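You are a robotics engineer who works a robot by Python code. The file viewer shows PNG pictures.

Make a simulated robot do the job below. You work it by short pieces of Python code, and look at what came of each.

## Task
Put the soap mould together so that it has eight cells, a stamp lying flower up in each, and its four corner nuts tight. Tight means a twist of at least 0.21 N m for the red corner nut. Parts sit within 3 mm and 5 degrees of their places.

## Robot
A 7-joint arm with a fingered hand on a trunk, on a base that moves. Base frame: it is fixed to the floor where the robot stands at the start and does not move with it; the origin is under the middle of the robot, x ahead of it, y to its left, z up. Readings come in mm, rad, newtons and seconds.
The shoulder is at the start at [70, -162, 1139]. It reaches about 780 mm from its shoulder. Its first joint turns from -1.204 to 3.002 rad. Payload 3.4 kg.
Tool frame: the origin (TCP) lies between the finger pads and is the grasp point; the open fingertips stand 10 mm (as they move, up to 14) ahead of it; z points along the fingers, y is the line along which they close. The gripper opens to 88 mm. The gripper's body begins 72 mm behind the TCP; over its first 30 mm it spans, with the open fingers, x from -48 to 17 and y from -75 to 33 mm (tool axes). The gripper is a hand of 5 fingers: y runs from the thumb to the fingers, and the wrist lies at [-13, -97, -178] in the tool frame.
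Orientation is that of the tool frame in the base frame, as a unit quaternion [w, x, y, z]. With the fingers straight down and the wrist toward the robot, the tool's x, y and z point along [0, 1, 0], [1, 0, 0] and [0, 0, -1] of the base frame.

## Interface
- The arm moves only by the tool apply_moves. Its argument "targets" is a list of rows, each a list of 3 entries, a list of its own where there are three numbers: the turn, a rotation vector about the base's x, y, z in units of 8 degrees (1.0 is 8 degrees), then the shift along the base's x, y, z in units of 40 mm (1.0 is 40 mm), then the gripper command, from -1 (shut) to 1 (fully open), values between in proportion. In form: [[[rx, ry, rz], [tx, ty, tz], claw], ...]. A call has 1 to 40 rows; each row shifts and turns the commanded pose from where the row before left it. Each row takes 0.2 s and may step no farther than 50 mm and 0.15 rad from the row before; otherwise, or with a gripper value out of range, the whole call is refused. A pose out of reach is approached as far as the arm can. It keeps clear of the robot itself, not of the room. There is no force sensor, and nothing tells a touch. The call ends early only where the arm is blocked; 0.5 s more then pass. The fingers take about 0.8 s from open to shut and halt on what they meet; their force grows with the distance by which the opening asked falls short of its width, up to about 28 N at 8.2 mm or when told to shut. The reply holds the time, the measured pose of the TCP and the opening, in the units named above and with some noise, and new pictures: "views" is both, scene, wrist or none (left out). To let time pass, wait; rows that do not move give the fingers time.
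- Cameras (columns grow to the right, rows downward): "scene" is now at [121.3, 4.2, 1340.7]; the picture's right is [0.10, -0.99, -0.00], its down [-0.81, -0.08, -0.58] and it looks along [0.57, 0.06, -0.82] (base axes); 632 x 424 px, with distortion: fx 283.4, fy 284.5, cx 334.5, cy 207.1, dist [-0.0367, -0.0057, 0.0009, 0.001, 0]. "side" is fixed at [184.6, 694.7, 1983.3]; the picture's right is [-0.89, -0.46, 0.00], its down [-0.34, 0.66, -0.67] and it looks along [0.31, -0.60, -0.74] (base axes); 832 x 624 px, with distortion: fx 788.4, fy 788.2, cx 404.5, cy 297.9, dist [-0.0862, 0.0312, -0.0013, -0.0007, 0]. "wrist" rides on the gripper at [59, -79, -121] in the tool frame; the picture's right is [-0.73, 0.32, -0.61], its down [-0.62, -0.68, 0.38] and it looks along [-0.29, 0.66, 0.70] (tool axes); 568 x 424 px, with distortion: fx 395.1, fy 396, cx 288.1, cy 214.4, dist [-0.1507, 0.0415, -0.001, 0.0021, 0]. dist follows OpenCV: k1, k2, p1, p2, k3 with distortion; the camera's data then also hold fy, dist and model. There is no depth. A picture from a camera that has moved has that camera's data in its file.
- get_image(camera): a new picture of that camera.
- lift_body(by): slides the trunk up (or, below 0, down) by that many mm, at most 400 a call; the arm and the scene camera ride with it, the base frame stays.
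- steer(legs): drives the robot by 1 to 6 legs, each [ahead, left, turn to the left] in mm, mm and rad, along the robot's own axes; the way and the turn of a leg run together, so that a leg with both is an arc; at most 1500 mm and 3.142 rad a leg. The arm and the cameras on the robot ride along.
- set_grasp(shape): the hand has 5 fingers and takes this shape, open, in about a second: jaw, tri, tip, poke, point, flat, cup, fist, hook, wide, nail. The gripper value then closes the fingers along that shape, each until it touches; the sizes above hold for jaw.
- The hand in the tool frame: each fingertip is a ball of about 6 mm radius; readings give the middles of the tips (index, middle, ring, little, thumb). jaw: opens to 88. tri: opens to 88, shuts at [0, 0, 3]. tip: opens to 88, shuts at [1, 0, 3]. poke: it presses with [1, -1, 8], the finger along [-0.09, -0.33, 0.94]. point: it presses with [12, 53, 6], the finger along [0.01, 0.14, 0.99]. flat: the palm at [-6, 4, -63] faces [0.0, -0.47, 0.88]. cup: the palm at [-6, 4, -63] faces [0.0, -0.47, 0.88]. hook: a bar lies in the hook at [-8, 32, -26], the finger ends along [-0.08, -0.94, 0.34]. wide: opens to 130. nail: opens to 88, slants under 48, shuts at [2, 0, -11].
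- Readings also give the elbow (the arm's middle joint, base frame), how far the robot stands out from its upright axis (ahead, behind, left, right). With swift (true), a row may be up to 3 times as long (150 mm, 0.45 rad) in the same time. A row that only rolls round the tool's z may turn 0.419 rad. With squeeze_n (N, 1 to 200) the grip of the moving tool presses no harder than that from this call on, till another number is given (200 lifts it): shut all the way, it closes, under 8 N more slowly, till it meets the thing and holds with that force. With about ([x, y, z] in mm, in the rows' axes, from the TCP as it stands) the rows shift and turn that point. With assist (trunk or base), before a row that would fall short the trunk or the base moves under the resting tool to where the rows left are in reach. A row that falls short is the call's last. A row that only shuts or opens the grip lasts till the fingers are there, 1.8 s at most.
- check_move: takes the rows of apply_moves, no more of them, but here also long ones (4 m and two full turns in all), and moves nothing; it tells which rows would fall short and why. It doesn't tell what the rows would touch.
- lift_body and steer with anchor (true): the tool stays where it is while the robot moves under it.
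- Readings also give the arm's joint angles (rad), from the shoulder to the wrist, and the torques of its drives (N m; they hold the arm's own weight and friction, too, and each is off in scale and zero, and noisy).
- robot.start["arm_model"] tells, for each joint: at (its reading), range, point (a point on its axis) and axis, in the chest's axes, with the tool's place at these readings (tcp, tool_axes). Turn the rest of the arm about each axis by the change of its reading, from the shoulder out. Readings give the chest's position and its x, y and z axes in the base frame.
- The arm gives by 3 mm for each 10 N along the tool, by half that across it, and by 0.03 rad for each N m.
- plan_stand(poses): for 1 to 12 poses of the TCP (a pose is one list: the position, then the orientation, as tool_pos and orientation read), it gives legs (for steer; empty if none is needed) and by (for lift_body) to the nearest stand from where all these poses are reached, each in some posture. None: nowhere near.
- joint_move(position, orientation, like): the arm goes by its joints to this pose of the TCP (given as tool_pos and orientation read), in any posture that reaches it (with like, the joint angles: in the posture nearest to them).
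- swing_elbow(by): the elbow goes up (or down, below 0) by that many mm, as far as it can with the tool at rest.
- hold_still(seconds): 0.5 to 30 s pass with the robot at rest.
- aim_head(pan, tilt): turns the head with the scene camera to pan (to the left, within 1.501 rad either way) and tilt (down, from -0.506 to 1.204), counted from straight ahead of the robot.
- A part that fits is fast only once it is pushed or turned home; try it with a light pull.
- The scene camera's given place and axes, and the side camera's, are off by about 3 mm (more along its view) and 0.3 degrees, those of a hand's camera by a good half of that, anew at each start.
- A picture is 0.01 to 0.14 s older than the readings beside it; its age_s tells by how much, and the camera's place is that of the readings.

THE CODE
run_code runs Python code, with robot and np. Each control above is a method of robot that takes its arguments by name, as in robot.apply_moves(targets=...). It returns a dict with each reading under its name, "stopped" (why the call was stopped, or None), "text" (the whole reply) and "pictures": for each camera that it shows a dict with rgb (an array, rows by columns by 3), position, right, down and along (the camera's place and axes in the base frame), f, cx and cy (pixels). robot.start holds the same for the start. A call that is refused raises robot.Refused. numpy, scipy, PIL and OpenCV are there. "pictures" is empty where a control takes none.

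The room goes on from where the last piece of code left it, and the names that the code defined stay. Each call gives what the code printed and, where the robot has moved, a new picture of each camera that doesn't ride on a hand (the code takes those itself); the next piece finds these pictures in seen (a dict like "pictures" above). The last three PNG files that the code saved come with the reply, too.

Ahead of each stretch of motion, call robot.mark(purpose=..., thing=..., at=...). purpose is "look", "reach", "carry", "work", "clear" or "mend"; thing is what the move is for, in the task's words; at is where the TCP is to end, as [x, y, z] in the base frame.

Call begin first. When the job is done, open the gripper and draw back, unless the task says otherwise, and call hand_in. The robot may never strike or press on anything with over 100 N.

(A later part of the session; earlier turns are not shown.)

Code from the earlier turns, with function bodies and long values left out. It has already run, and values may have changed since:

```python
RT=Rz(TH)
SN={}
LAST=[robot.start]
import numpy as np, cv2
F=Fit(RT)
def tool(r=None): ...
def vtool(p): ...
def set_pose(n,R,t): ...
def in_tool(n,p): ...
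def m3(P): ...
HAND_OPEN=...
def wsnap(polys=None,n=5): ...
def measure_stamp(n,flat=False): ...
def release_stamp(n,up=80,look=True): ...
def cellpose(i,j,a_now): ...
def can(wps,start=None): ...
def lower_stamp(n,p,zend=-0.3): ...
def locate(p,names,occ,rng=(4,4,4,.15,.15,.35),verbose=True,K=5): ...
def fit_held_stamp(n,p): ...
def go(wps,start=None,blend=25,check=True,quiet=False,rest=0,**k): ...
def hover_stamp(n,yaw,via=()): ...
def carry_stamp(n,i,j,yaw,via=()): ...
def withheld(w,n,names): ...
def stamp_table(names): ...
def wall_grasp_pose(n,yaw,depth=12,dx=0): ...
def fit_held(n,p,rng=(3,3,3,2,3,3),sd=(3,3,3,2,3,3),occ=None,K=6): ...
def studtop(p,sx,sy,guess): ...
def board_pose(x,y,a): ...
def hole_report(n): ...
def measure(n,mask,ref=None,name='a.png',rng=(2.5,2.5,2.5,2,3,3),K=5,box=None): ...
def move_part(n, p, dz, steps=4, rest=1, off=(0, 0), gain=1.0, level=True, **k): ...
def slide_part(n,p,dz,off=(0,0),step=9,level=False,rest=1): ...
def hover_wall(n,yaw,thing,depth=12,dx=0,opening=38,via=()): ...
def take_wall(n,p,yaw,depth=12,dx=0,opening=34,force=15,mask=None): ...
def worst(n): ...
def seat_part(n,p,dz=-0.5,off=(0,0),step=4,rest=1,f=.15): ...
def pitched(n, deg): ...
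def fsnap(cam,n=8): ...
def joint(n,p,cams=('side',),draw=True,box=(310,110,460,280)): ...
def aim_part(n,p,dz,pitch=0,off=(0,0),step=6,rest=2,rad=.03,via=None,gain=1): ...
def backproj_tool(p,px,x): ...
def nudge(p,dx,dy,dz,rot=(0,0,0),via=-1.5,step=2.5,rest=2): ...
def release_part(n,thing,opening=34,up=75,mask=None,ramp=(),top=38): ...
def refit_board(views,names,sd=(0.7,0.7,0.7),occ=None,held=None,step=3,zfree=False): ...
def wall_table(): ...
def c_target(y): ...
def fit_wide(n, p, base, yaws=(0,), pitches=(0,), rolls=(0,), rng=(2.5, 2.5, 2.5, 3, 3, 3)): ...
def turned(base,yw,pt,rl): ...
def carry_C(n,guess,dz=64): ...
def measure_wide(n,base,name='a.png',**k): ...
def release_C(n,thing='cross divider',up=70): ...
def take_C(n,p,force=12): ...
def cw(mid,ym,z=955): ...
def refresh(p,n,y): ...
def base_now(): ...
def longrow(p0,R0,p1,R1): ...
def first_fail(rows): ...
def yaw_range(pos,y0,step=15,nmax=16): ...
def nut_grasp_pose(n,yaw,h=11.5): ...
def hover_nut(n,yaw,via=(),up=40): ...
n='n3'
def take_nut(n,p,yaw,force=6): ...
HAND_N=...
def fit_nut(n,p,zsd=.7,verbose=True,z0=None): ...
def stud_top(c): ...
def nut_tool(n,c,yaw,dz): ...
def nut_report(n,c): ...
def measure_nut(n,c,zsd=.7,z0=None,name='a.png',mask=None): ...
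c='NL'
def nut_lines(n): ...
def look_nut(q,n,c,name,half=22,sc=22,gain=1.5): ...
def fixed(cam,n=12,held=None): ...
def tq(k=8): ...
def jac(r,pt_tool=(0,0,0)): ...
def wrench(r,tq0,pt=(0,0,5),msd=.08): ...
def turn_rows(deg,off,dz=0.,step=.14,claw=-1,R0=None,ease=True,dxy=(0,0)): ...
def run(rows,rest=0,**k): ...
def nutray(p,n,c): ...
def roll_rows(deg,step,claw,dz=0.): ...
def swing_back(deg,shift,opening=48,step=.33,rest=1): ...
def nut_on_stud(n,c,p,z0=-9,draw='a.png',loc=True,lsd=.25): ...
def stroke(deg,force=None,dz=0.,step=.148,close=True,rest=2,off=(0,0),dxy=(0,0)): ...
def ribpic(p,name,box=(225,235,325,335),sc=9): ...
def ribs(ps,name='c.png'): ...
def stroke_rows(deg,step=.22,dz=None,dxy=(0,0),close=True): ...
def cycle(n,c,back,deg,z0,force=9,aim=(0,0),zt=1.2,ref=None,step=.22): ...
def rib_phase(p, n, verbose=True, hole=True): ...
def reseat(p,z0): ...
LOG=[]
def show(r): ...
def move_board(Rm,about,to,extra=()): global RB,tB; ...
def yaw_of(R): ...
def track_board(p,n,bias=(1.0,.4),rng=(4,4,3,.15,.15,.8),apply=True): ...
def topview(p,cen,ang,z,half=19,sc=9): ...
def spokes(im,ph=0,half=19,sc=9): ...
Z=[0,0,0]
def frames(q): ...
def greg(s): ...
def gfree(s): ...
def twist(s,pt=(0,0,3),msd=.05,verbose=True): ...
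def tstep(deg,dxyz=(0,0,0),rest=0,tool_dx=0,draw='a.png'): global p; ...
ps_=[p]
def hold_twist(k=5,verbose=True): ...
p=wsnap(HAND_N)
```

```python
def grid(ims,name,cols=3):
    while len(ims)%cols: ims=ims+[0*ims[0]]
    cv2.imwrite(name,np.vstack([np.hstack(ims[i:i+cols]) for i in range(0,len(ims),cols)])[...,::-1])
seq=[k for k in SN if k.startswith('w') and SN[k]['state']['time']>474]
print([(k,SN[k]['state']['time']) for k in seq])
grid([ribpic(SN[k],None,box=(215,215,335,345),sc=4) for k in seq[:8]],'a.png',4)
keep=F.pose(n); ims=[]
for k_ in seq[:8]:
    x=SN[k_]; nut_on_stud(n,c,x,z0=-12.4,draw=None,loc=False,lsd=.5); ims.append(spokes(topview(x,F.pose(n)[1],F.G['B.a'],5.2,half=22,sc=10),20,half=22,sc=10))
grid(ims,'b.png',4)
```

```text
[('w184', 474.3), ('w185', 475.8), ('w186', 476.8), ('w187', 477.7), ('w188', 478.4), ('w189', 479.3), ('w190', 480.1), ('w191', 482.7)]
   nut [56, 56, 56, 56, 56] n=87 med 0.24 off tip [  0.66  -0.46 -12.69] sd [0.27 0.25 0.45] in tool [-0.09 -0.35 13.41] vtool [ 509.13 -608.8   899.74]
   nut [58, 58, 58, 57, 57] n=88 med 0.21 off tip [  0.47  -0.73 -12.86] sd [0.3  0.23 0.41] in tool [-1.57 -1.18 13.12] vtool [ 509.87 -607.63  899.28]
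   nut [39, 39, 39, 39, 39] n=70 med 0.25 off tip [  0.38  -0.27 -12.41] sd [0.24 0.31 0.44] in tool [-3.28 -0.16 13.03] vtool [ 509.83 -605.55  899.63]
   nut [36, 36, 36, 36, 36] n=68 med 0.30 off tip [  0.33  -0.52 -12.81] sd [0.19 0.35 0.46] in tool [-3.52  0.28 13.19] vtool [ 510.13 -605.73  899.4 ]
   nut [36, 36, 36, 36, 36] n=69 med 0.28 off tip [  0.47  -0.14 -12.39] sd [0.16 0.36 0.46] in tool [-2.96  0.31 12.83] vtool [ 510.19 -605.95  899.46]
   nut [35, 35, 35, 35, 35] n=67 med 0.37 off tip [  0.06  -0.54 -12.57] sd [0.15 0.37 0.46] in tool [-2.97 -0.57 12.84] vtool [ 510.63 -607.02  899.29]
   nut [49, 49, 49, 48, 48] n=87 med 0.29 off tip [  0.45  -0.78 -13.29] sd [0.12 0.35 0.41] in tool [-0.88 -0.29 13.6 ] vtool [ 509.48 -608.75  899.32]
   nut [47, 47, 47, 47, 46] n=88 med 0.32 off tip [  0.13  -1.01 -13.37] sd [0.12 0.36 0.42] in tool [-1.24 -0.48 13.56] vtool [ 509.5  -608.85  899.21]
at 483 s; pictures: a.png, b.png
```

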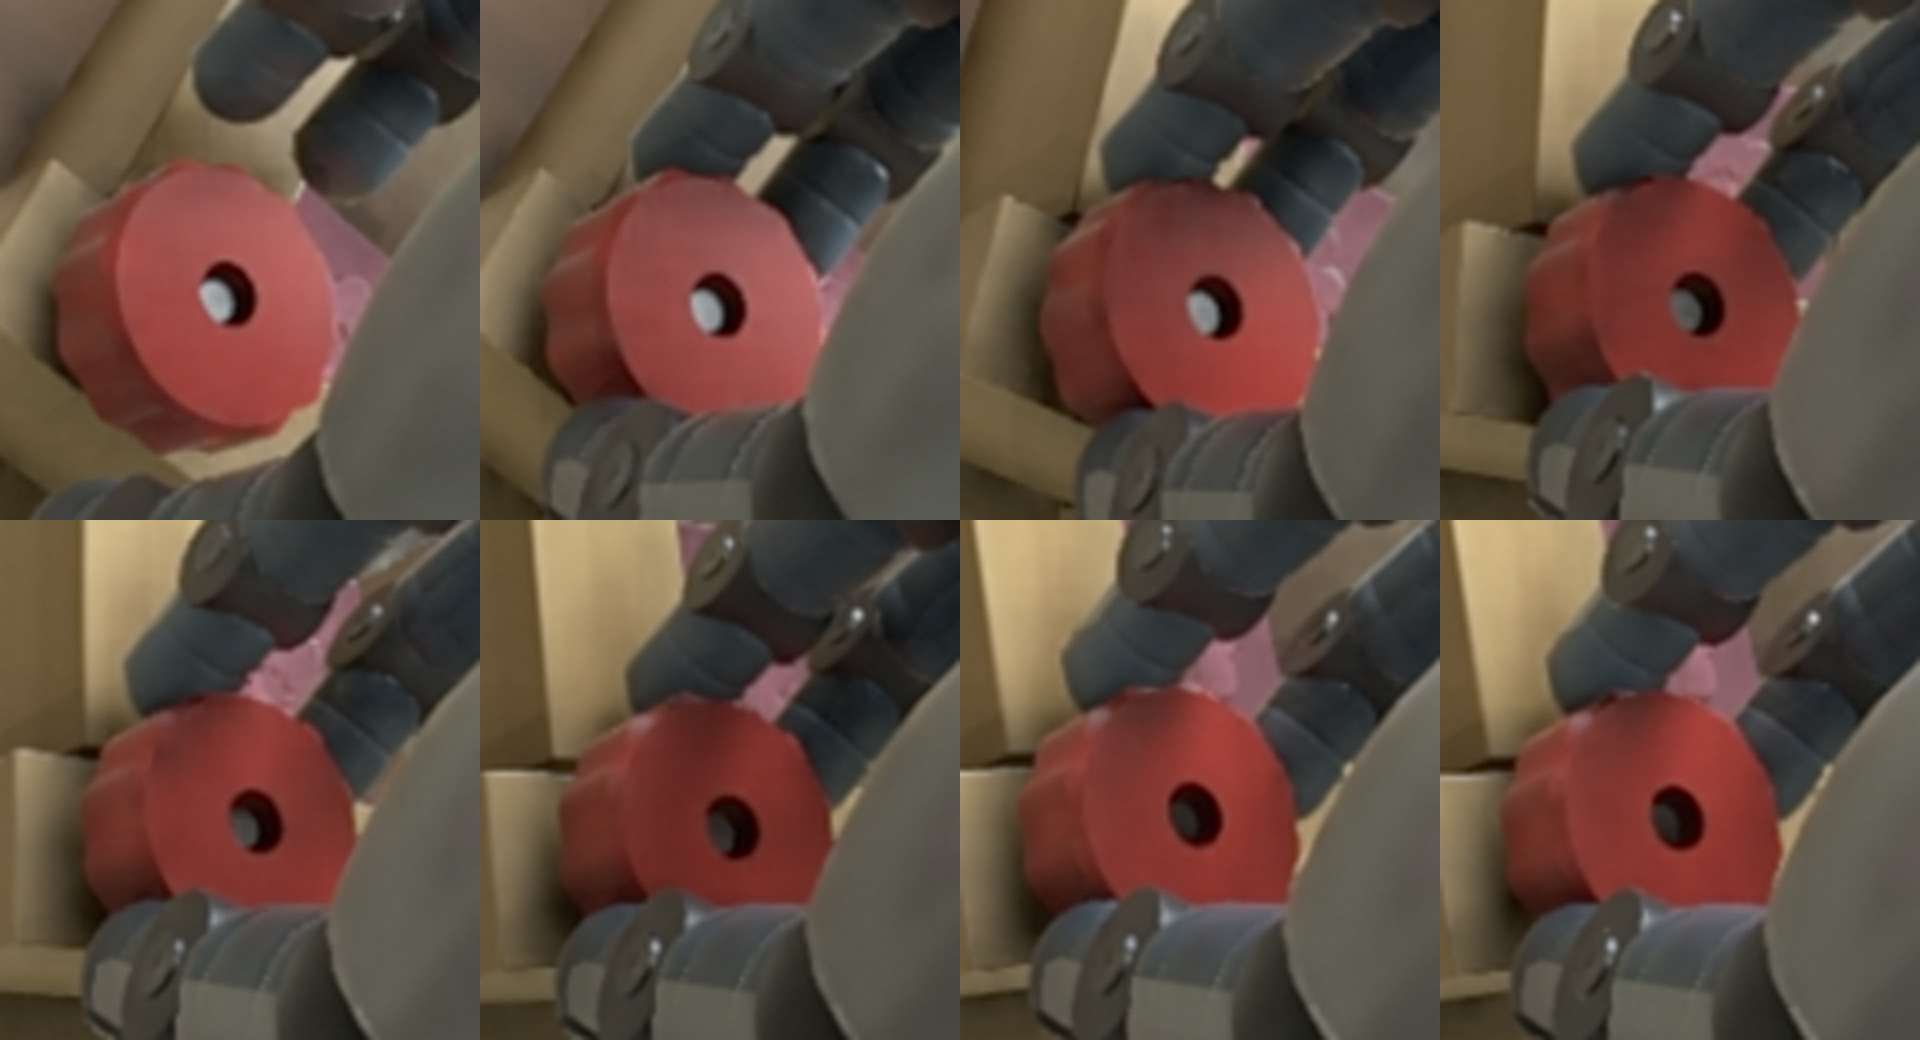

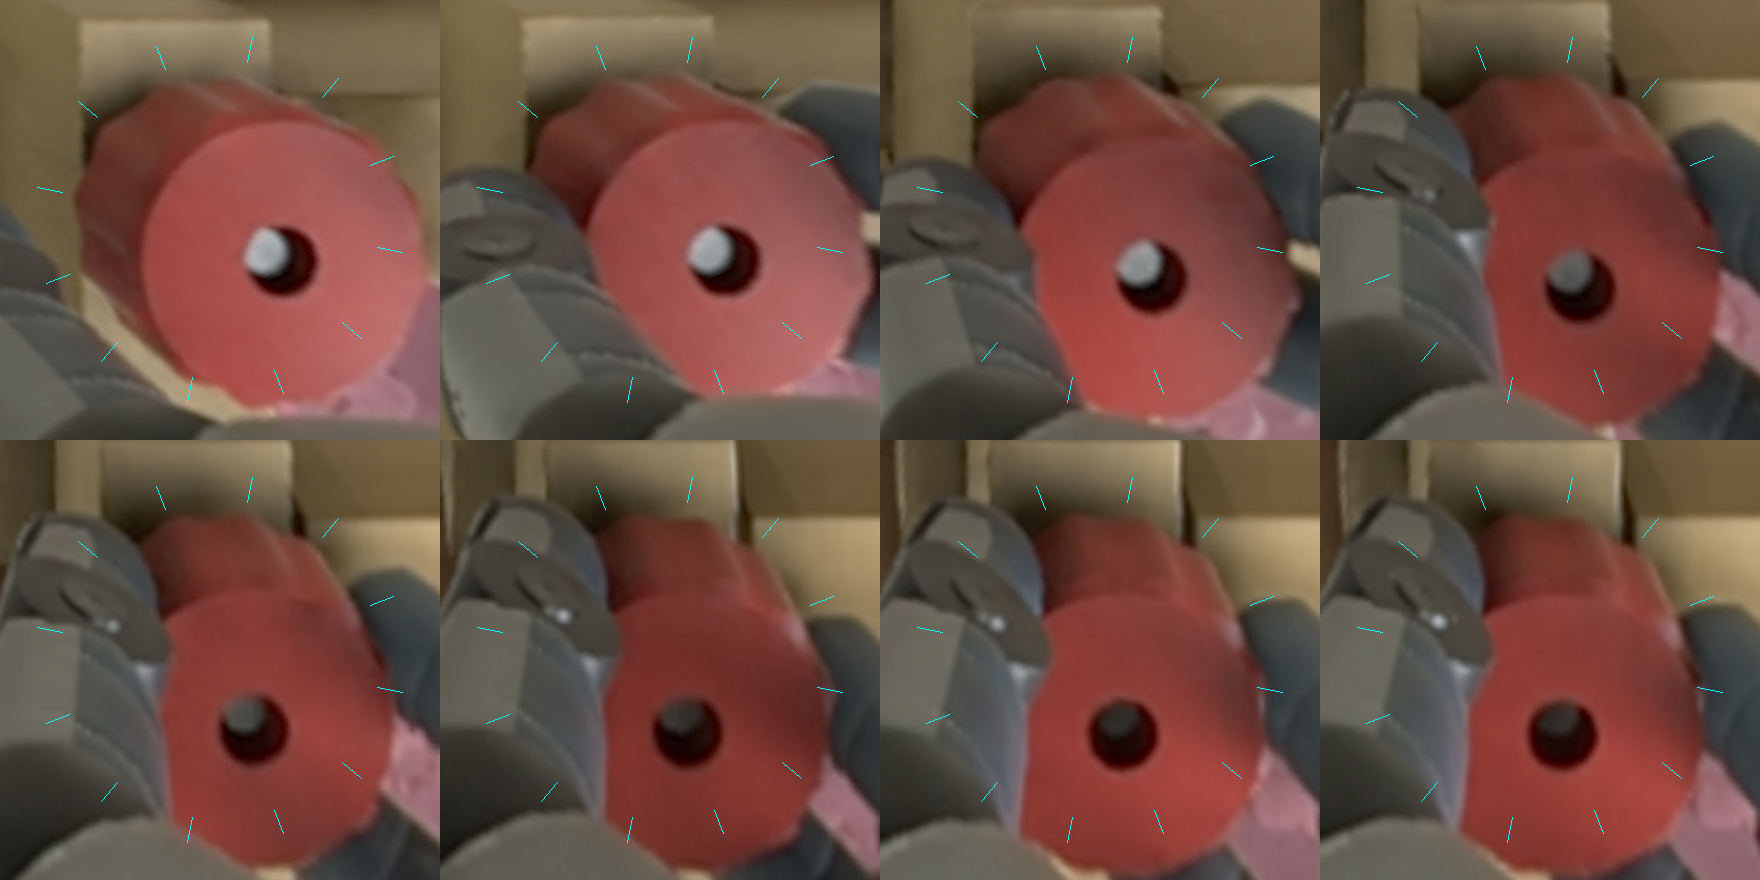

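```python
sL=[s for s in LOG if 480.5<s['time']<483]; tqL=np.mean([s['joint torques'] for s in sL],0); rL=dict(sL[-1]); rL['joint torques']=tqL
r=run([[Z,Z,42/44-1]],rest=1); w=hold_twist(3,verbose=False)
tqO=np.mean([s['joint torques'] for s in LOG[-3:]],0); print('diff',tqL-tqO); print(jac(rL))
J=jac(rL,(0,0,3)); Rt=tool()[1]; J=np.c_[J[:,:3]@Rt,J[:,3:]@Rt]; sdv=np.array([.3,.3,.15,.2,.08,.04,.02])
for msd in(.03,.08,.2):
    A=np.vstack([J/sdv[:,None],np.diag([1/20,1/20,1/8,1/msd,1/msd,1.])]); print(msd,np.linalg.lstsq(A,np.r_[(tqL-tqO)/sdv,np.zeros(6)],rcond=None)[0],np.sqrt(np.diag(np.linalg.inv(A.T@A)))[5])
p=wsnap(HAND_OPEN,n=8); track_board(p,n,bias=(1.4,.9),apply=False); nut_on_stud(n,c,p,z0=-12.4,lsd=.5); rib_phase(p,n)
grid([spokes(topview(p,F.pose(n)[1],0,z_,half=22,sc=14),10,half=22,sc=14) for z_ in(5.2,13.)],'b.png',2)
```

```text
t 484.4 stop None tcp(uv) [ 508.3  -607.26  900.8 ] rpy [ -0.32  -0.06 -46.7 ] gap 42.0 base [ 136.5  -275.08] 20.74 chest z 1304.0
   q [1.002, 1.62, -2.093, 2.168, 0.166, -1.166, 2.457] tq [2.11, 4.18, 2.02, 1.33, -0.41, -0.23, 0.05] elbow [ 366.94 -689.79 1287.9 ]
   tips [[7.2, 25.8, 2.4], [-6.3, 27.6, 2.4]] [0.2, -27.7, 1.7] roll room [0.873, -1.222]
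 mean:   t 485.9 tool F [0.04 0.06 0.18] M [ 0. -0.] TWIST 0.00 +- 0.05 res/sd [ 0.3  0.2  0.1 -0.1  0.2  0.1 -0.1] thumb [0.2, -27.7, 1.7]
   tq sd [0.06 0.08 0.17 0.05 0.01 0.02 0.03] tips [[7.2, 25.8, 2.4], [-6.3, 27.6, 2.4]] [0.2, -27.7, 1.7]
diff [ 1.44 -0.23  1.15  0.04 -0.55  0.06  0.19]
[[ 0.38  0.14  0.16  0.35 -0.94 -0.  ]
 [-0.1  -0.41  0.15 -0.51 -0.19 -0.84]
 [ 0.39  0.13  0.17  0.31 -0.95  0.03]
 [-0.15  0.39  0.03  0.84  0.29  0.46]
 [-0.16 -0.02 -0.06  0.19  0.63 -0.75]
 [-0.01  0.19 -0.07  0.91  0.17  0.38]
 [ 0.03  0.01  0.01  0.41 -0.44 -0.8 ]]
0.03 [ 2.53  1.08 -1.15 -0.    0.01  0.1 ] 0.030170480545628344
0.08 [ 2.35  1.01 -1.18 -0.03  0.06  0.08] 0.04855878765399792
0.2 [ 1.91  0.84 -1.22 -0.09  0.17  0.01] 0.07743839253366253
track [264, 264, 264, 264, 264, 264, 155] med 0.28 board moved at the hand [-0.41  0.    1.88] turn -0.32
locate [250, 250, 250, 250, 250] n=744 med 0.27 inl 0.80 [ 1.47  0.8  -1.48  0.11 -0.21  0.17] sd [0.22 0.11 0.16]
   nut [43, 43, 43, 43, 43] n=75 med 0.20 off tip [  0.23  -0.33 -12.31] sd [0.11 0.36 0.45] in tool [-2.41 -0.63 12.54] vtool [ 510.64 -607.5   899.26]
   ribs: table 5.5  hand 22.2  (yaw -46.7, amp 0.22, rms 0.40, n 121, r 14.6)
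at 486 s; pictures: scene, side, a.png, b.png
```

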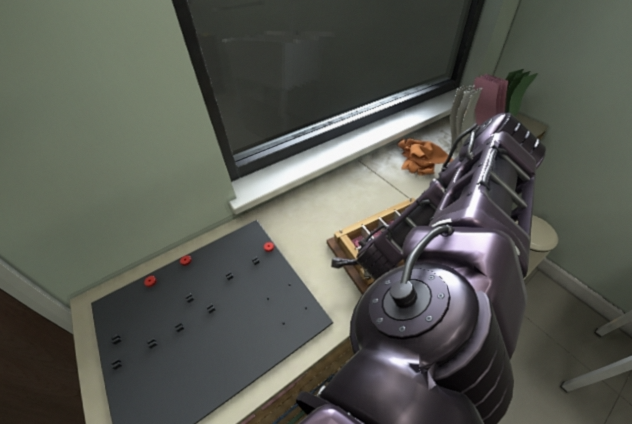

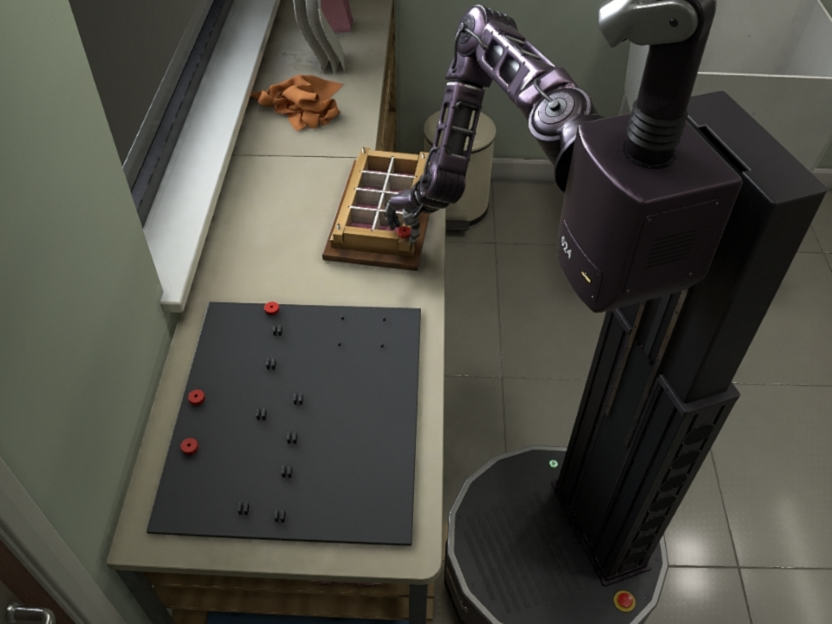

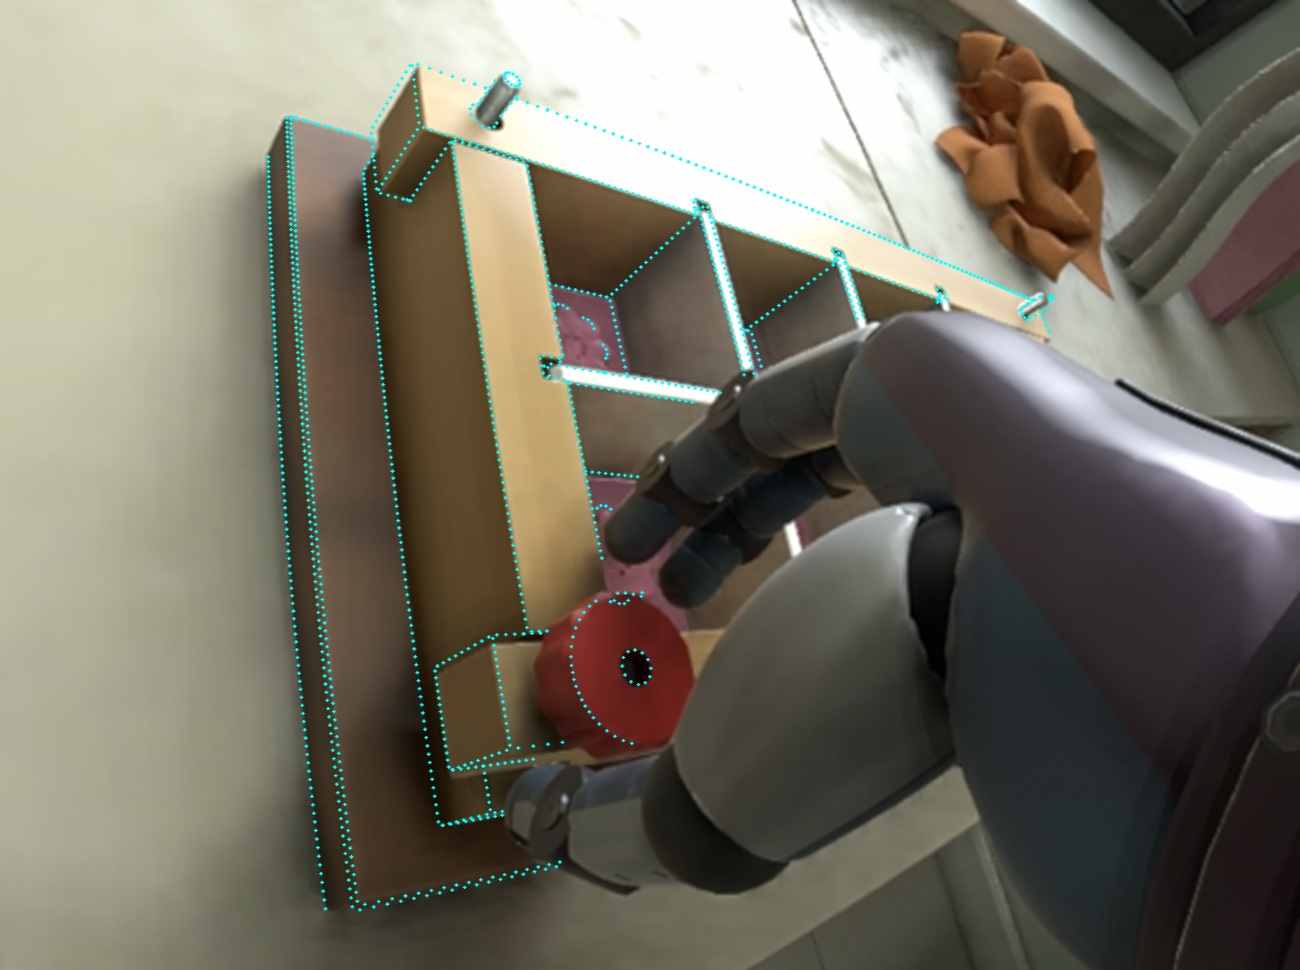

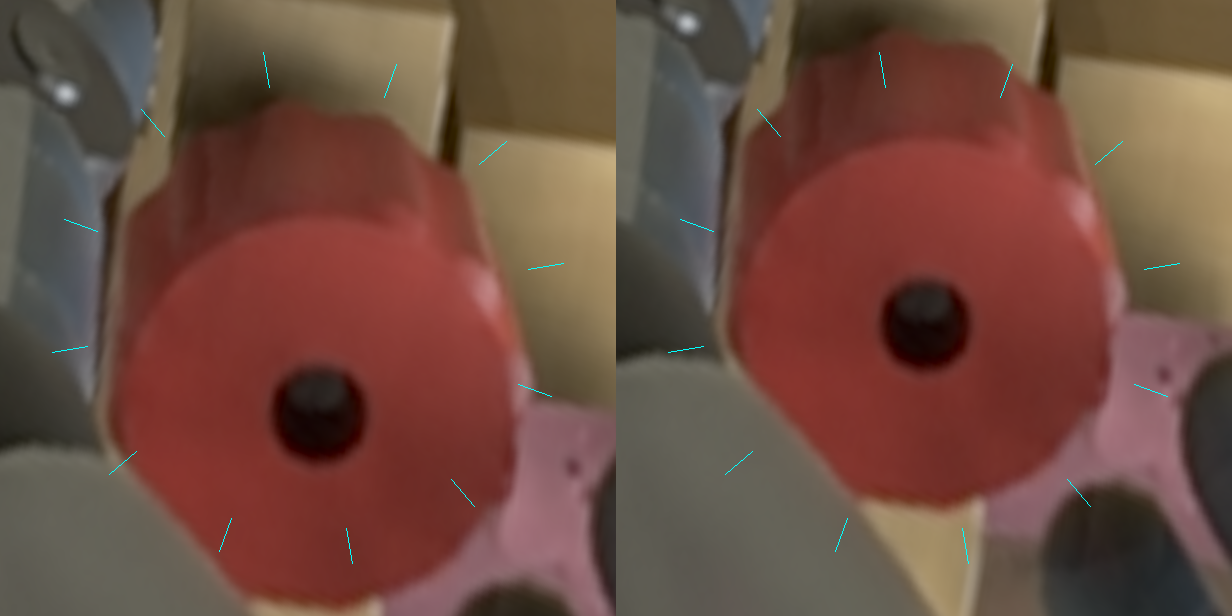

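```python
def rim_profile(p,n,z=5.2,span=70):
    R,t=F.pose(n); img=p['img'].astype(np.float32); ch=(img[...,0]-img[...,1])/(img[...,0]+img[...,1]+8)
    Rc,o=F.cam(p); az=np.degrees(np.arctan2(*(o-t)[[1,0]])); th=az+np.arange(-span,span+1,1.); rr=np.arange(11,18,.1)
    P_=np.array([t+R@[r_*np.cos(np.radians(a)),r_*np.sin(np.radians(a)),z] for a in th for r_ in rr]); u=F.proj(p,P_).astype(np.float32)
    v=cv2.remap(ch,u[:,0].reshape(len(th),-1),u[:,1].reshape(len(th),-1),cv2.INTER_CUBIC)
    ins=np.median(v[:,:12],1,keepdims=True); out=np.median(v[:,-10:],1,keepdims=True); f=np.clip((v-out)/(ins-out+1e-6),0,1); return th,11+f.sum(1)*.1
keep=F.pose(n); ims=[]
for k_ in ['w179','w181','w182','w184','w192']+[k for k in SN if k.startswith('w') and SN[k]['state']['time'] in(399.3,443.1,416.2)]:
    x=SN[k_]; t_,R_=vtool(x); g0={'w179':7,'w181':17,'w182':16.5}.get(k_,-1); set_pose(n,np.eye(3),t_+R_@np.array([g0,0,{'w181':9.,'w182':14.5}.get(k_,12.)]))
    ks=[n+'.u',n+'.v']; F.multi(x,[n],[n],ks,(3,3),{k:(F.G[k],5) for k in ks},K=7,step=1.5)
    th,e=rim_profile(x,n); a=np.radians(th); xx=(th-th.mean())/60; o=[]
    for m in (10,11,12,13,14,15,16):
        A=np.c_[np.cos(m*a),np.sin(m*a),xx**0,xx,xx**2]; co=np.linalg.lstsq(A,e,rcond=None)[0]; o.append(np.hypot(*co[:2]))
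    print(k_,np.array(o)); ims.append(topview(x,F.pose(n)[1],0,5.2,half=22,sc=10))
set_pose(n,*keep); grid(ims,'a.png',4)
```

```text
w179 [0.04 0.21 0.33 0.32 0.17 0.07 0.12]
w181 [0.01 0.14 0.27 0.28 0.18 0.07 0.09]
w182 [0.05 0.14 0.29 0.29 0.19 0.11 0.1 ]
w184 [0.09 0.12 0.22 0.29 0.25 0.13 0.11]
w192 [0.21 0.1  0.2  0.4  0.42 0.2  0.05]
w162 [0.2  0.15 0.34 0.42 0.32 0.11 0.07]
w166 [0.07 0.12 0.35 0.43 0.31 0.07 0.12]
w170 [0.03 0.19 0.36 0.41 0.25 0.03 0.11]
at 486 s; pictures: a.png
```

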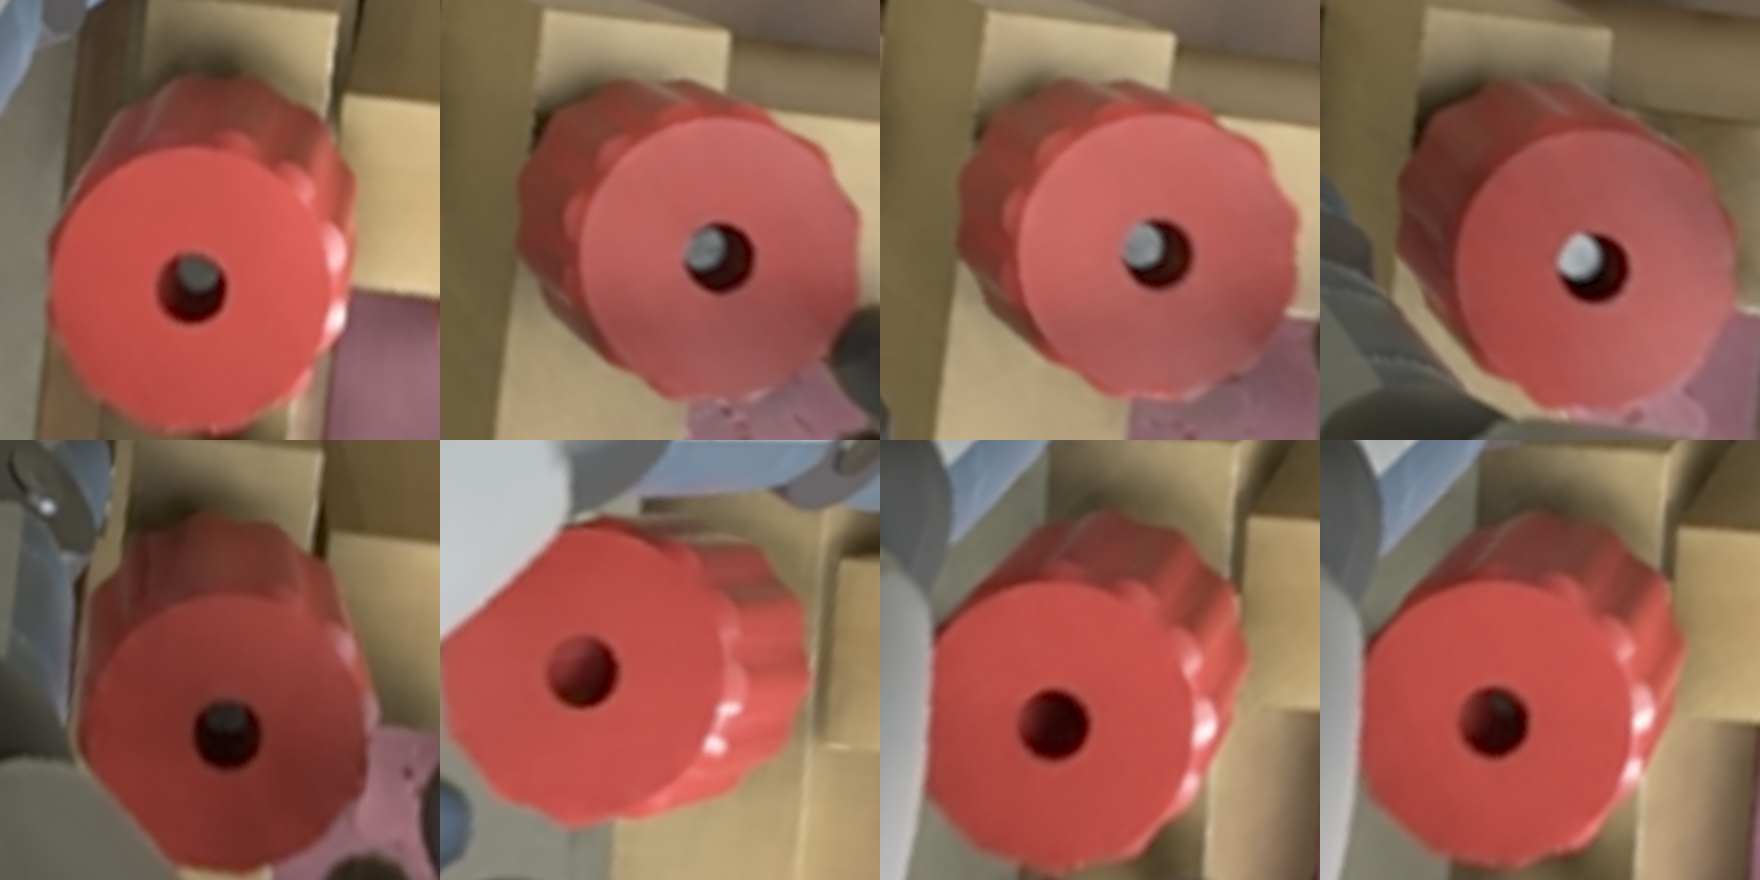

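```python
def ribfit(x,n,m,z=5.2,lo=-40,hi=60,g0=None):
    th,e=rim_profile(x,n,z); az=th.mean(); k=(th-az>=lo)&(th-az<=hi)&(np.abs(e-np.median(e))<1.3); a=np.radians(th[k]); xx=(th[k]-az)/60
    A=np.c_[np.cos(m*a),np.sin(m*a),xx**0,xx,xx**2]; co=np.linalg.lstsq(A,e[k],rcond=None)[0]
    return np.degrees(np.arctan2(co[1],co[0]))/m%(360/m),np.hypot(*co[:2]),np.std(A@co-e[k])
keep=F.pose(n)
for k_ in [k for k in SN if k.startswith('w') and SN[k]['state']['time']>=393]:
    x=SN[k_]; t_,R_=vtool(x); g0={'w178':6,'w179':7,'w181':17,'w182':16.5}.get(k_,-1.5); tm=x['state']['time']
    zz=t_[2]-886.6-np.interp(tm,[393,410,425,438,456],[3.6,2.8,1.9,1.,0]); set_pose(n,np.eye(3),t_+R_@np.array([g0,0,zz]))
    ks=[n+'.u',n+'.v']; F.multi(x,[n],[n],ks,(3,3),{k:(F.G[k],5) for k in ks},K=5,step=1.5)
    op=x['state']['finger_gap']>35; o=''
    for m in(12,13,14):
        ph,am,rms=ribfit(x,n,m,lo=-55 if op else -55,hi=55 if op else 15); o+='  | m%d tab %5.1f hand %5.1f a %.2f r %.2f'%(m,ph,(ph-yaw_of(R_))%(360/m),am,rms)
    print(k_,tm,'O' if op else 'c','%6.1f'%yaw_of(R_),o)
set_pose(n,*keep)
```

```text
w161 394.0 c  -75.2   | m12 tab  22.3 hand   7.4 a 0.30 r 0.14  | m13 tab  23.9 hand  16.0 a 0.30 r 0.13  | m14 tab  25.4 hand  23.4 a 0.27 r 0.15
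w162 399.3 O -134.9   | m12 tab  20.6 hand   5.4 a 0.25 r 0.24  | m13 tab  19.8 hand  16.2 a 0.38 r 0.14  | m14 tab  19.1 hand  25.4 a 0.39 r 0.10
w163 405.5 c   65.0   | m12 tab  15.0 hand  10.0 a 0.19 r 0.15  | m13 tab   0.9 hand  18.9 a 0.22 r 0.12  | m14 tab  14.8 hand   1.2 a 0.23 r 0.11
w165 409.9 c  -75.0   | m12 tab  27.5 hand  12.6 a 0.32 r 0.16  | m13 tab   1.0 hand  20.7 a 0.28 r 0.19  | m14 tab   3.9 hand   1.8 a 0.26 r 0.20
w166 416.2 O  -90.2   | m12 tab  26.8 hand  27.0 a 0.37 r 0.22  | m13 tab   1.7 hand   8.8 a 0.43 r 0.16  | m14 tab   5.7 hand  18.7 a 0.36 r 0.23
w167 424.3 c  -75.2   | m12 tab  17.0 hand   2.3 a 0.19 r 0.17  | m13 tab  19.1 hand  11.3 a 0.22 r 0.16  | m14 tab  21.1 hand  19.2 a 0.23 r 0.16
w168 429.7 O  -90.9   | m12 tab  18.3 hand  19.2 a 0.27 r 0.18  | m13 tab  20.2 hand   0.3 a 0.33 r 0.13  | m14 tab  22.3 hand  10.3 a 0.31 r 0.16
w169 437.6 c  -74.3   | m12 tab   3.3 hand  17.6 a 0.38 r 0.11  | m13 tab   6.9 hand  25.8 a 0.37 r 0.13  | m14 tab   9.7 hand   6.8 a 0.31 r 0.18
w170 443.1 O  -89.9   | m12 tab   2.6 hand   2.5 a 0.38 r 0.17  | m13 tab   6.8 hand  13.6 a 0.41 r 0.15  | m14 tab  10.5 hand  23.3 a 0.30 r 0.24
w171 449.6 c   65.1   | m12 tab  17.0 hand  11.9 a 0.28 r 0.11  | m13 tab   2.8 hand  20.7 a 0.30 r 0.05  | m14 tab  16.1 hand   2.4 a 0.30 r 0.05
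w172 451.2 c   45.0   | m12 tab  26.5 hand  11.5 a 0.28 r 0.17  | m13 tab   9.9 hand  20.3 a 0.33 r 0.11  | m14 tab  21.3 hand   2.0 a 0.34 r 0.08
w173 453.3 c   -4.8   | m12 tab  11.0 hand  15.8 a 0.17 r 0.08  | m13 tab  19.4 hand  24.2 a 0.15 r 0.09  | m14 tab   0.4 hand   5.3 a 0.11 r 0.11
w174 456.0 c  -74.8   | m12 tab  15.2 hand   0.1 a 0.31 r 0.13  | m13 tab  18.5 hand  10.2 a 0.28 r 0.16  | m14 tab  20.9 hand  18.6 a 0.23 r 0.19
w175 459.0 O   -4.7   | m12 tab  19.0 hand  23.7 a 0.38 r 0.27  | m13 tab   0.9 hand   5.6 a 0.44 r 0.21  | m14 tab  11.1 hand  15.7 a 0.41 r 0.24
w176 462.2 c  -39.7   | m12 tab  11.1 hand  20.8 a 0.38 r 0.27  | m13 tab  16.8 hand   1.2 a 0.41 r 0.25  | m14 tab  21.8 hand  10.1 a 0.37 r 0.27
w177 463.7 c  -57.6   | m12 tab  25.6 hand  23.1 a 0.20 r 0.17  | m13 tab   2.4 hand   4.5 a 0.17 r 0.19  | m14 tab   8.6 hand  14.7 a 0.15 r 0.19
w178 465.5 c  -76.7   | m12 tab  13.1 hand  29.8 a 0.37 r 0.14  | m13 tab  16.1 hand   9.7 a 0.32 r 0.17  | m14 tab  18.6 hand  18.1 a 0.28 r 0.21
w179 468.1 O  -77.7   | m12 tab  14.5 hand   2.2 a 0.34 r 0.18  | m13 tab  19.4 hand  14.1 a 0.33 r 0.19  | m14 tab  23.6 hand  24.2 a 0.22 r 0.26
w181 471.2 O   -5.6   | m12 tab  15.1 hand  20.8 a 0.27 r 0.15  | m13 tab  25.9 hand   3.9 a 0.28 r 0.13  | m14 tab   9.2 hand  14.9 a 0.24 r 0.17
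w182 472.4 O   -5.2   | m12 tab  13.5 hand  18.7 a 0.25 r 0.18  | m13 tab  25.0 hand   2.5 a 0.27 r 0.16  | m14 tab   9.1 hand  14.3 a 0.26 r 0.17
w184 474.3 O   -4.7   | m12 tab  14.8 hand  19.5 a 0.22 r 0.28  | m13 tab  24.6 hand   1.6 a 0.31 r 0.24  | m14 tab   7.6 hand  12.3 a 0.30 r 0.25
w185 475.8 c   -4.7   | m12 tab  13.6 hand  18.3 a 0.22 r 0.27  | m13 tab  22.5 hand  27.2 a 0.24 r 0.26  | m14 tab   3.8 hand   8.4 a 0.22 r 0.27
w186 476.8 c  -19.7   | m12 tab  13.0 hand   2.7 a 0.16 r 0.21  | m13 tab  20.1 hand  12.1 a 0.25 r 0.17  | m14 tab   0.5 hand  20.2 a 0.30 r 0.12
w187 477.7 c  -31.6   | m12 tab  11.8 hand  13.4 a 0.23 r 0.11  | m13 tab  17.7 hand  21.6 a 0.23 r 0.10  | m14 tab  22.5 hand   2.7 a 0.21 r 0.12
w188 478.4 c  -35.8   | m12 tab  15.4 hand  21.2 a 0.33 r 0.29  | m13 tab  20.4 hand   0.8 a 0.37 r 0.27  | m14 tab  24.7 hand   9.0 a 0.35 r 0.28
w189 479.3 c  -41.3   | m12 tab   6.7 hand  18.1 a 0.36 r 0.29  | m13 tab  12.5 hand  26.1 a 0.38 r 0.28  | m14 tab  17.3 hand   7.2 a 0.32 r 0.31
w190 480.1 c  -46.1   | m12 tab   8.5 hand  24.5 a 0.37 r 0.26  | m13 tab  13.4 hand   4.1 a 0.39 r 0.22  | m14 tab  17.7 hand  12.4 a 0.39 r 0.23
w191 482.7 c  -46.4   | m12 tab   7.4 hand  23.9 a 0.44 r 0.36  | m13 tab  12.9 hand   3.9 a 0.48 r 0.32  | m14 tab  17.5 hand  12.5 a 0.46 r 0.33
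w192 485.9 O  -46.7   | m12 tab   6.5 hand  23.2 a 0.22 r 0.41  | m13 tab  13.8 hand   5.1 a 0.40 r 0.34  | m14 tab  19.8 hand  15.1 a 0.46 r 0.30
at 486 s; pictures: none, as the robot has not moved
```

```python
t0,R0=tool(); tgt=np.array([507.4,-608.5,t0[2]]); cl=42/44-1; dd=tgt-t0; da=(-5.5-yaw_of(R0))
fr_=np.array([.1,.18,.18,.18,.18,.12,.06]); zz=np.array([1.,0.3,0,0,0,-.6,-.9])
r=run([[[0,0,da*f/8],(RT@(dd*f+[0,0,z_])/40).tolist(),cl] for f,z_ in zip(fr_,zz)],rest=2)
p0=wsnap(HAND_OPEN); d,it=nut_on_stud(n,c,p0,z0=-12.4,draw=None,lsd=.5); rib_phase(p0,n)
assert np.linalg.norm(it[:2]-[-1.3,-.5])<2.5
r=run([[Z,Z,-1]],rest=2,squeeze_n=22); twist(r)
p=wsnap(HAND_N); nut_on_stud(n,c,p,z0=-12.4,lsd=.5); rib_phase(p,n); ribs([p0,p])
```

```text
t 487.8 stop None tcp(uv) [ 506.5  -608.74  898.9 ] rpy [-0.44 -0.17 -5.88] gap 42.0 base [ 136.5  -275.08] 20.74 chest z 1304.0
   q [0.915, 1.754, -2.108, 2.066, -0.386, -0.639, 2.222] tq [1.28, 4.84, 1.98, 1.0, -0.26, -0.22, 0.06] elbow [ 334.92 -700.63 1311.  ]
   tips [[7.2, 25.8, 2.4], [-6.3, 27.6, 2.4]] [0.2, -27.7, 1.7] roll room [1.571, -0.524]
locate [143, 143, 143, 142, 101] n=480 med 0.37 inl 0.73 [ 1.67  0.54 -1.45  0.01 -0.02  0.1 ] sd [0.16 0.17 0.26]
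   nut [53, 53, 53, 53, 53] n=81 med 0.28 off tip [  0.65  -0.29 -12.65] sd [0.28 0.26 0.47] in tool [-0.76  0.33 11.69] vtool [ 508.6  -607.85  898.06]
   ribs: table 7.7  hand 13.5  (yaw -5.8, amp 0.16, rms 0.28, n 121, r 15.0)
t 490.6 stop None tcp(uv) [ 506.72 -608.51  899.  ] rpy [-0.32  0.05 -5.88] gap 18.6 base [ 136.5  -275.08] 20.74 chest z 1303.9
   q [0.915, 1.754, -2.107, 2.065, -0.384, -0.635, 2.222] tq [1.35, 5.81, 3.05, -0.55, -0.49, -0.65, 0.01] elbow [ 336.09 -697.43 1312.5 ]
   tips [[7.2, 15.1, 3.6], [-8.6, 15.4, 3.2]] [0.4, -15.9, 1.7] roll room [1.571, -0.524]
   t 490.6 tool F [-1.74  3.04  0.1 ] M [0.02 0.04] TWIST -0.04 +- 0.04 res/sd [-0.1  1.7  0.7 -1.9 -0.3  1.6  0.3] thumb [0.4, -15.9, 1.7]
locate [144, 144, 144, 144, 135] n=469 med 0.38 inl 0.69 [ 1.51  0.61 -1.5   0.03 -0.06  0.05] sd [0.17 0.16 0.27]
   nut [45, 44, 44, 44, 44] n=70 med 0.22 off tip [  0.3   -0.54 -12.34] sd [0.33 0.25 0.5 ] in tool [-1.28  0.01 11.4 ] vtool [ 508.59 -607.59  898.08]
   ribs: table 6.1  hand 12.0  (yaw -5.8, amp 0.14, rms 0.16, n 68, r 14.7)
at 491 s; pictures: scene, side, a.png, c.png
```

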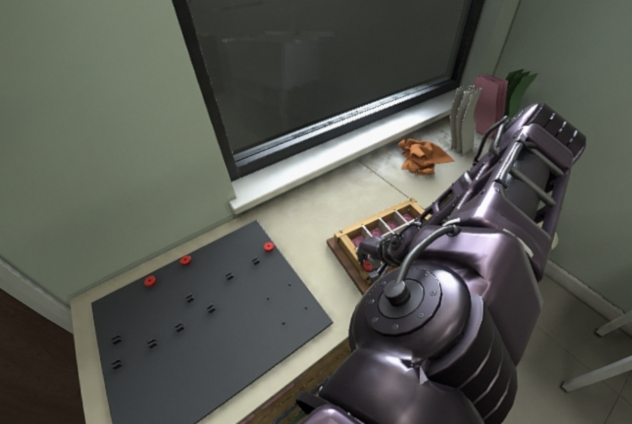

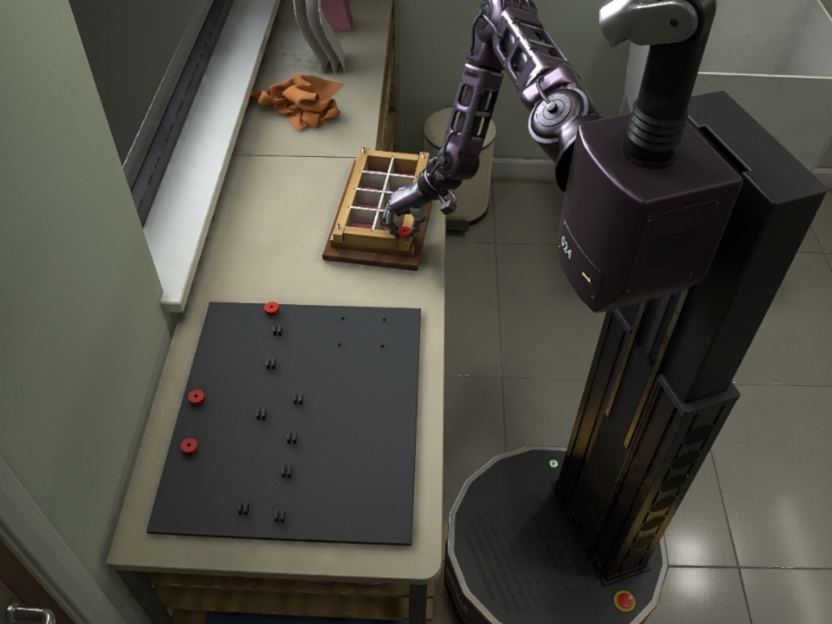

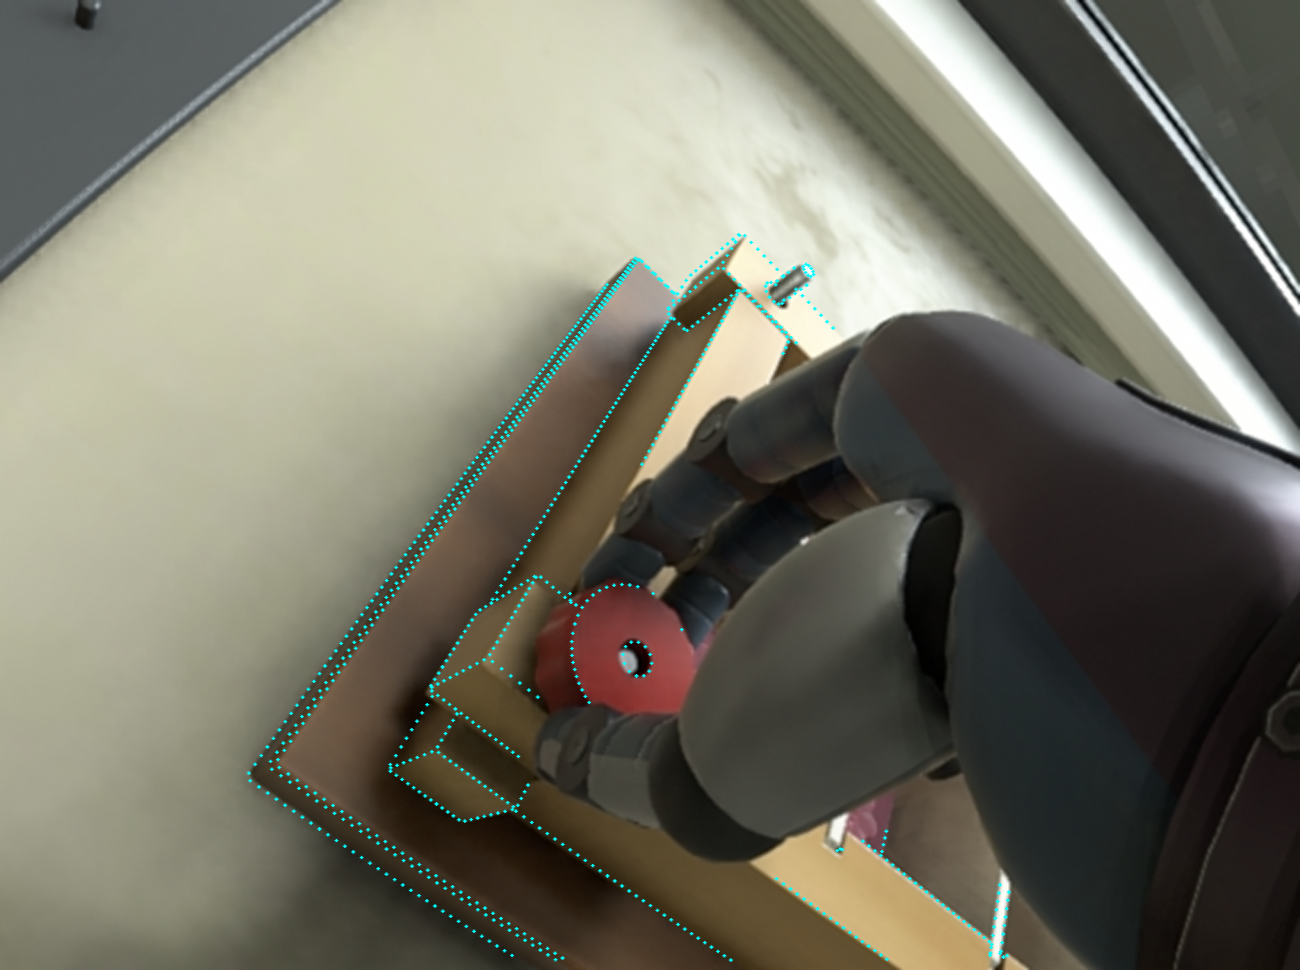

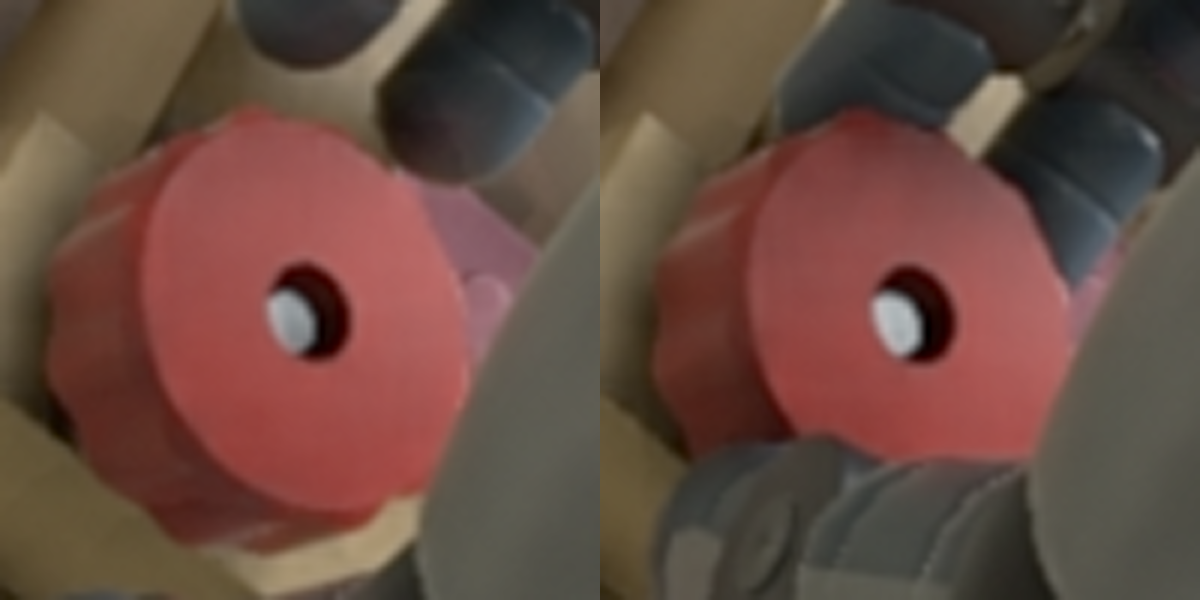

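```python
def qstep(deg,dxyz=(0,0,0),tool_dx=0,k=2):
    global p
    sh=RT@(np.array(dxyz,float)+tool()[1][:,0]*tool_dx)/40; m=max(1,int(np.ceil(deg/8.)))
    rows=[[[0,0,-deg/m/8],(sh/m).tolist(),-1]]*m+[[Z,Z,-1]]
    r=robot.apply_moves(targets=rows,views='none'); LAST[0]=r; rs=[r]+[robot.hold_still(seconds=.5) for _ in range(k-1)]
    for x in rs: LOG.append({y:x[y] for y in('time','joint angles','joint torques','chest axes','finger_gap','tool_pos','orientation','fingertips')})
    LAST[0]=rs[-1]; mm=dict(rs[-1]); mm['joint torques']=np.mean([x['joint torques'] for x in rs],0); w=twist(mm,verbose=False); ws=[twist(x,verbose=False)[5] for x in rs]
    p=wsnap(HAND_N); t_,R_=vtool(p); set_pose(n,np.eye(3),t_+R_@np.array([*NXY,t_[2]-886.6-.8]))
    ks=[n+'.u',n+'.v']; F.multi(p,[n],[n],ks,(4,3),{k_:(F.G[k_],5) for k_ in ks},K=7,step=1.5); it=in_tool(n,p)[1]; NXY[:]=it[:2]; ph=ribfit(p,n,12,lo=-55,hi=15)
    f=np.array(mm['fingertips'])
    print('yaw %.1f twist %.2f'%(yaw_of(tool()[1]),w[5]),np.array(ws),'F',w[:3].round(1),'My %.2f'%w[4],'nut',it.round(1),'rib %.1f (a %.2f)'%ph[:2],'tips',f[0],f[1],f[4],'tcp',tool()[0].round(1))
    return w,it
NXY=np.array([-1.3,0.]); ps_=[p]
for i in range(4):
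    w,it=qstep(6,dxyz=(0,0,.4 if i<2 else 0)); ps_.append(p)
    if abs(it[0]+1.5)>4 or np.hypot(*w[:2])>5.5 or w[5]>.33: break
grid([ribpic(x,None,box=(215,215,335,345),sc=4) for x in ps_],'a.png',3)
```

```text
yaw -11.1 twist 0.06 [0.08 0.04] F [-1.   2.6  0.3] My 0.02 nut [-2.1  0.1 11.9] rib 6.2 (a 0.29) tips [ 7.2 15.1  3.6] [-8.6 15.4  3.2] [ -1.6 -16.9   2.2] tcp [ 506.5 -608.3  899.1]
yaw -17.4 twist 0.05 [0.02 0.08] F [-1.8  4.5  0.3] My 0.04 nut [-2.4 -0.3 11.8] rib 9.2 (a 0.29) tips [ 6.9 13.9  3.1] [-8.6 15.4  3.2] [ -2.9 -17.2   2.1] tcp [ 508.  -608.   899.9]
yaw -23.2 twist 0.20 [0.21 0.19] F [-2.   4.3  2.3] My 0.01 nut [-1.4 -0.8 10.9] rib 8.0 (a 0.24) tips [ 8.3 13.7  2.5] [-7.1 14.9  2.7] [ -2.6 -17.1   2.8] tcp [ 508.2 -608.4  899.7]
yaw -29.2 twist 0.15 [0.12 0.18] F [ 2.5 -0.3 -3.4] My -0.00 nut [ 1.2 -0.2 13. ] rib 29.7 (a 0.22) tips [ 6.9 17.1  4.6] [-8.4 12.9  1.4] [  1.6 -15.8   1.8] tcp [ 508.4 -609.9  899.7]
at 495 s; pictures: scene, side, a.png
```

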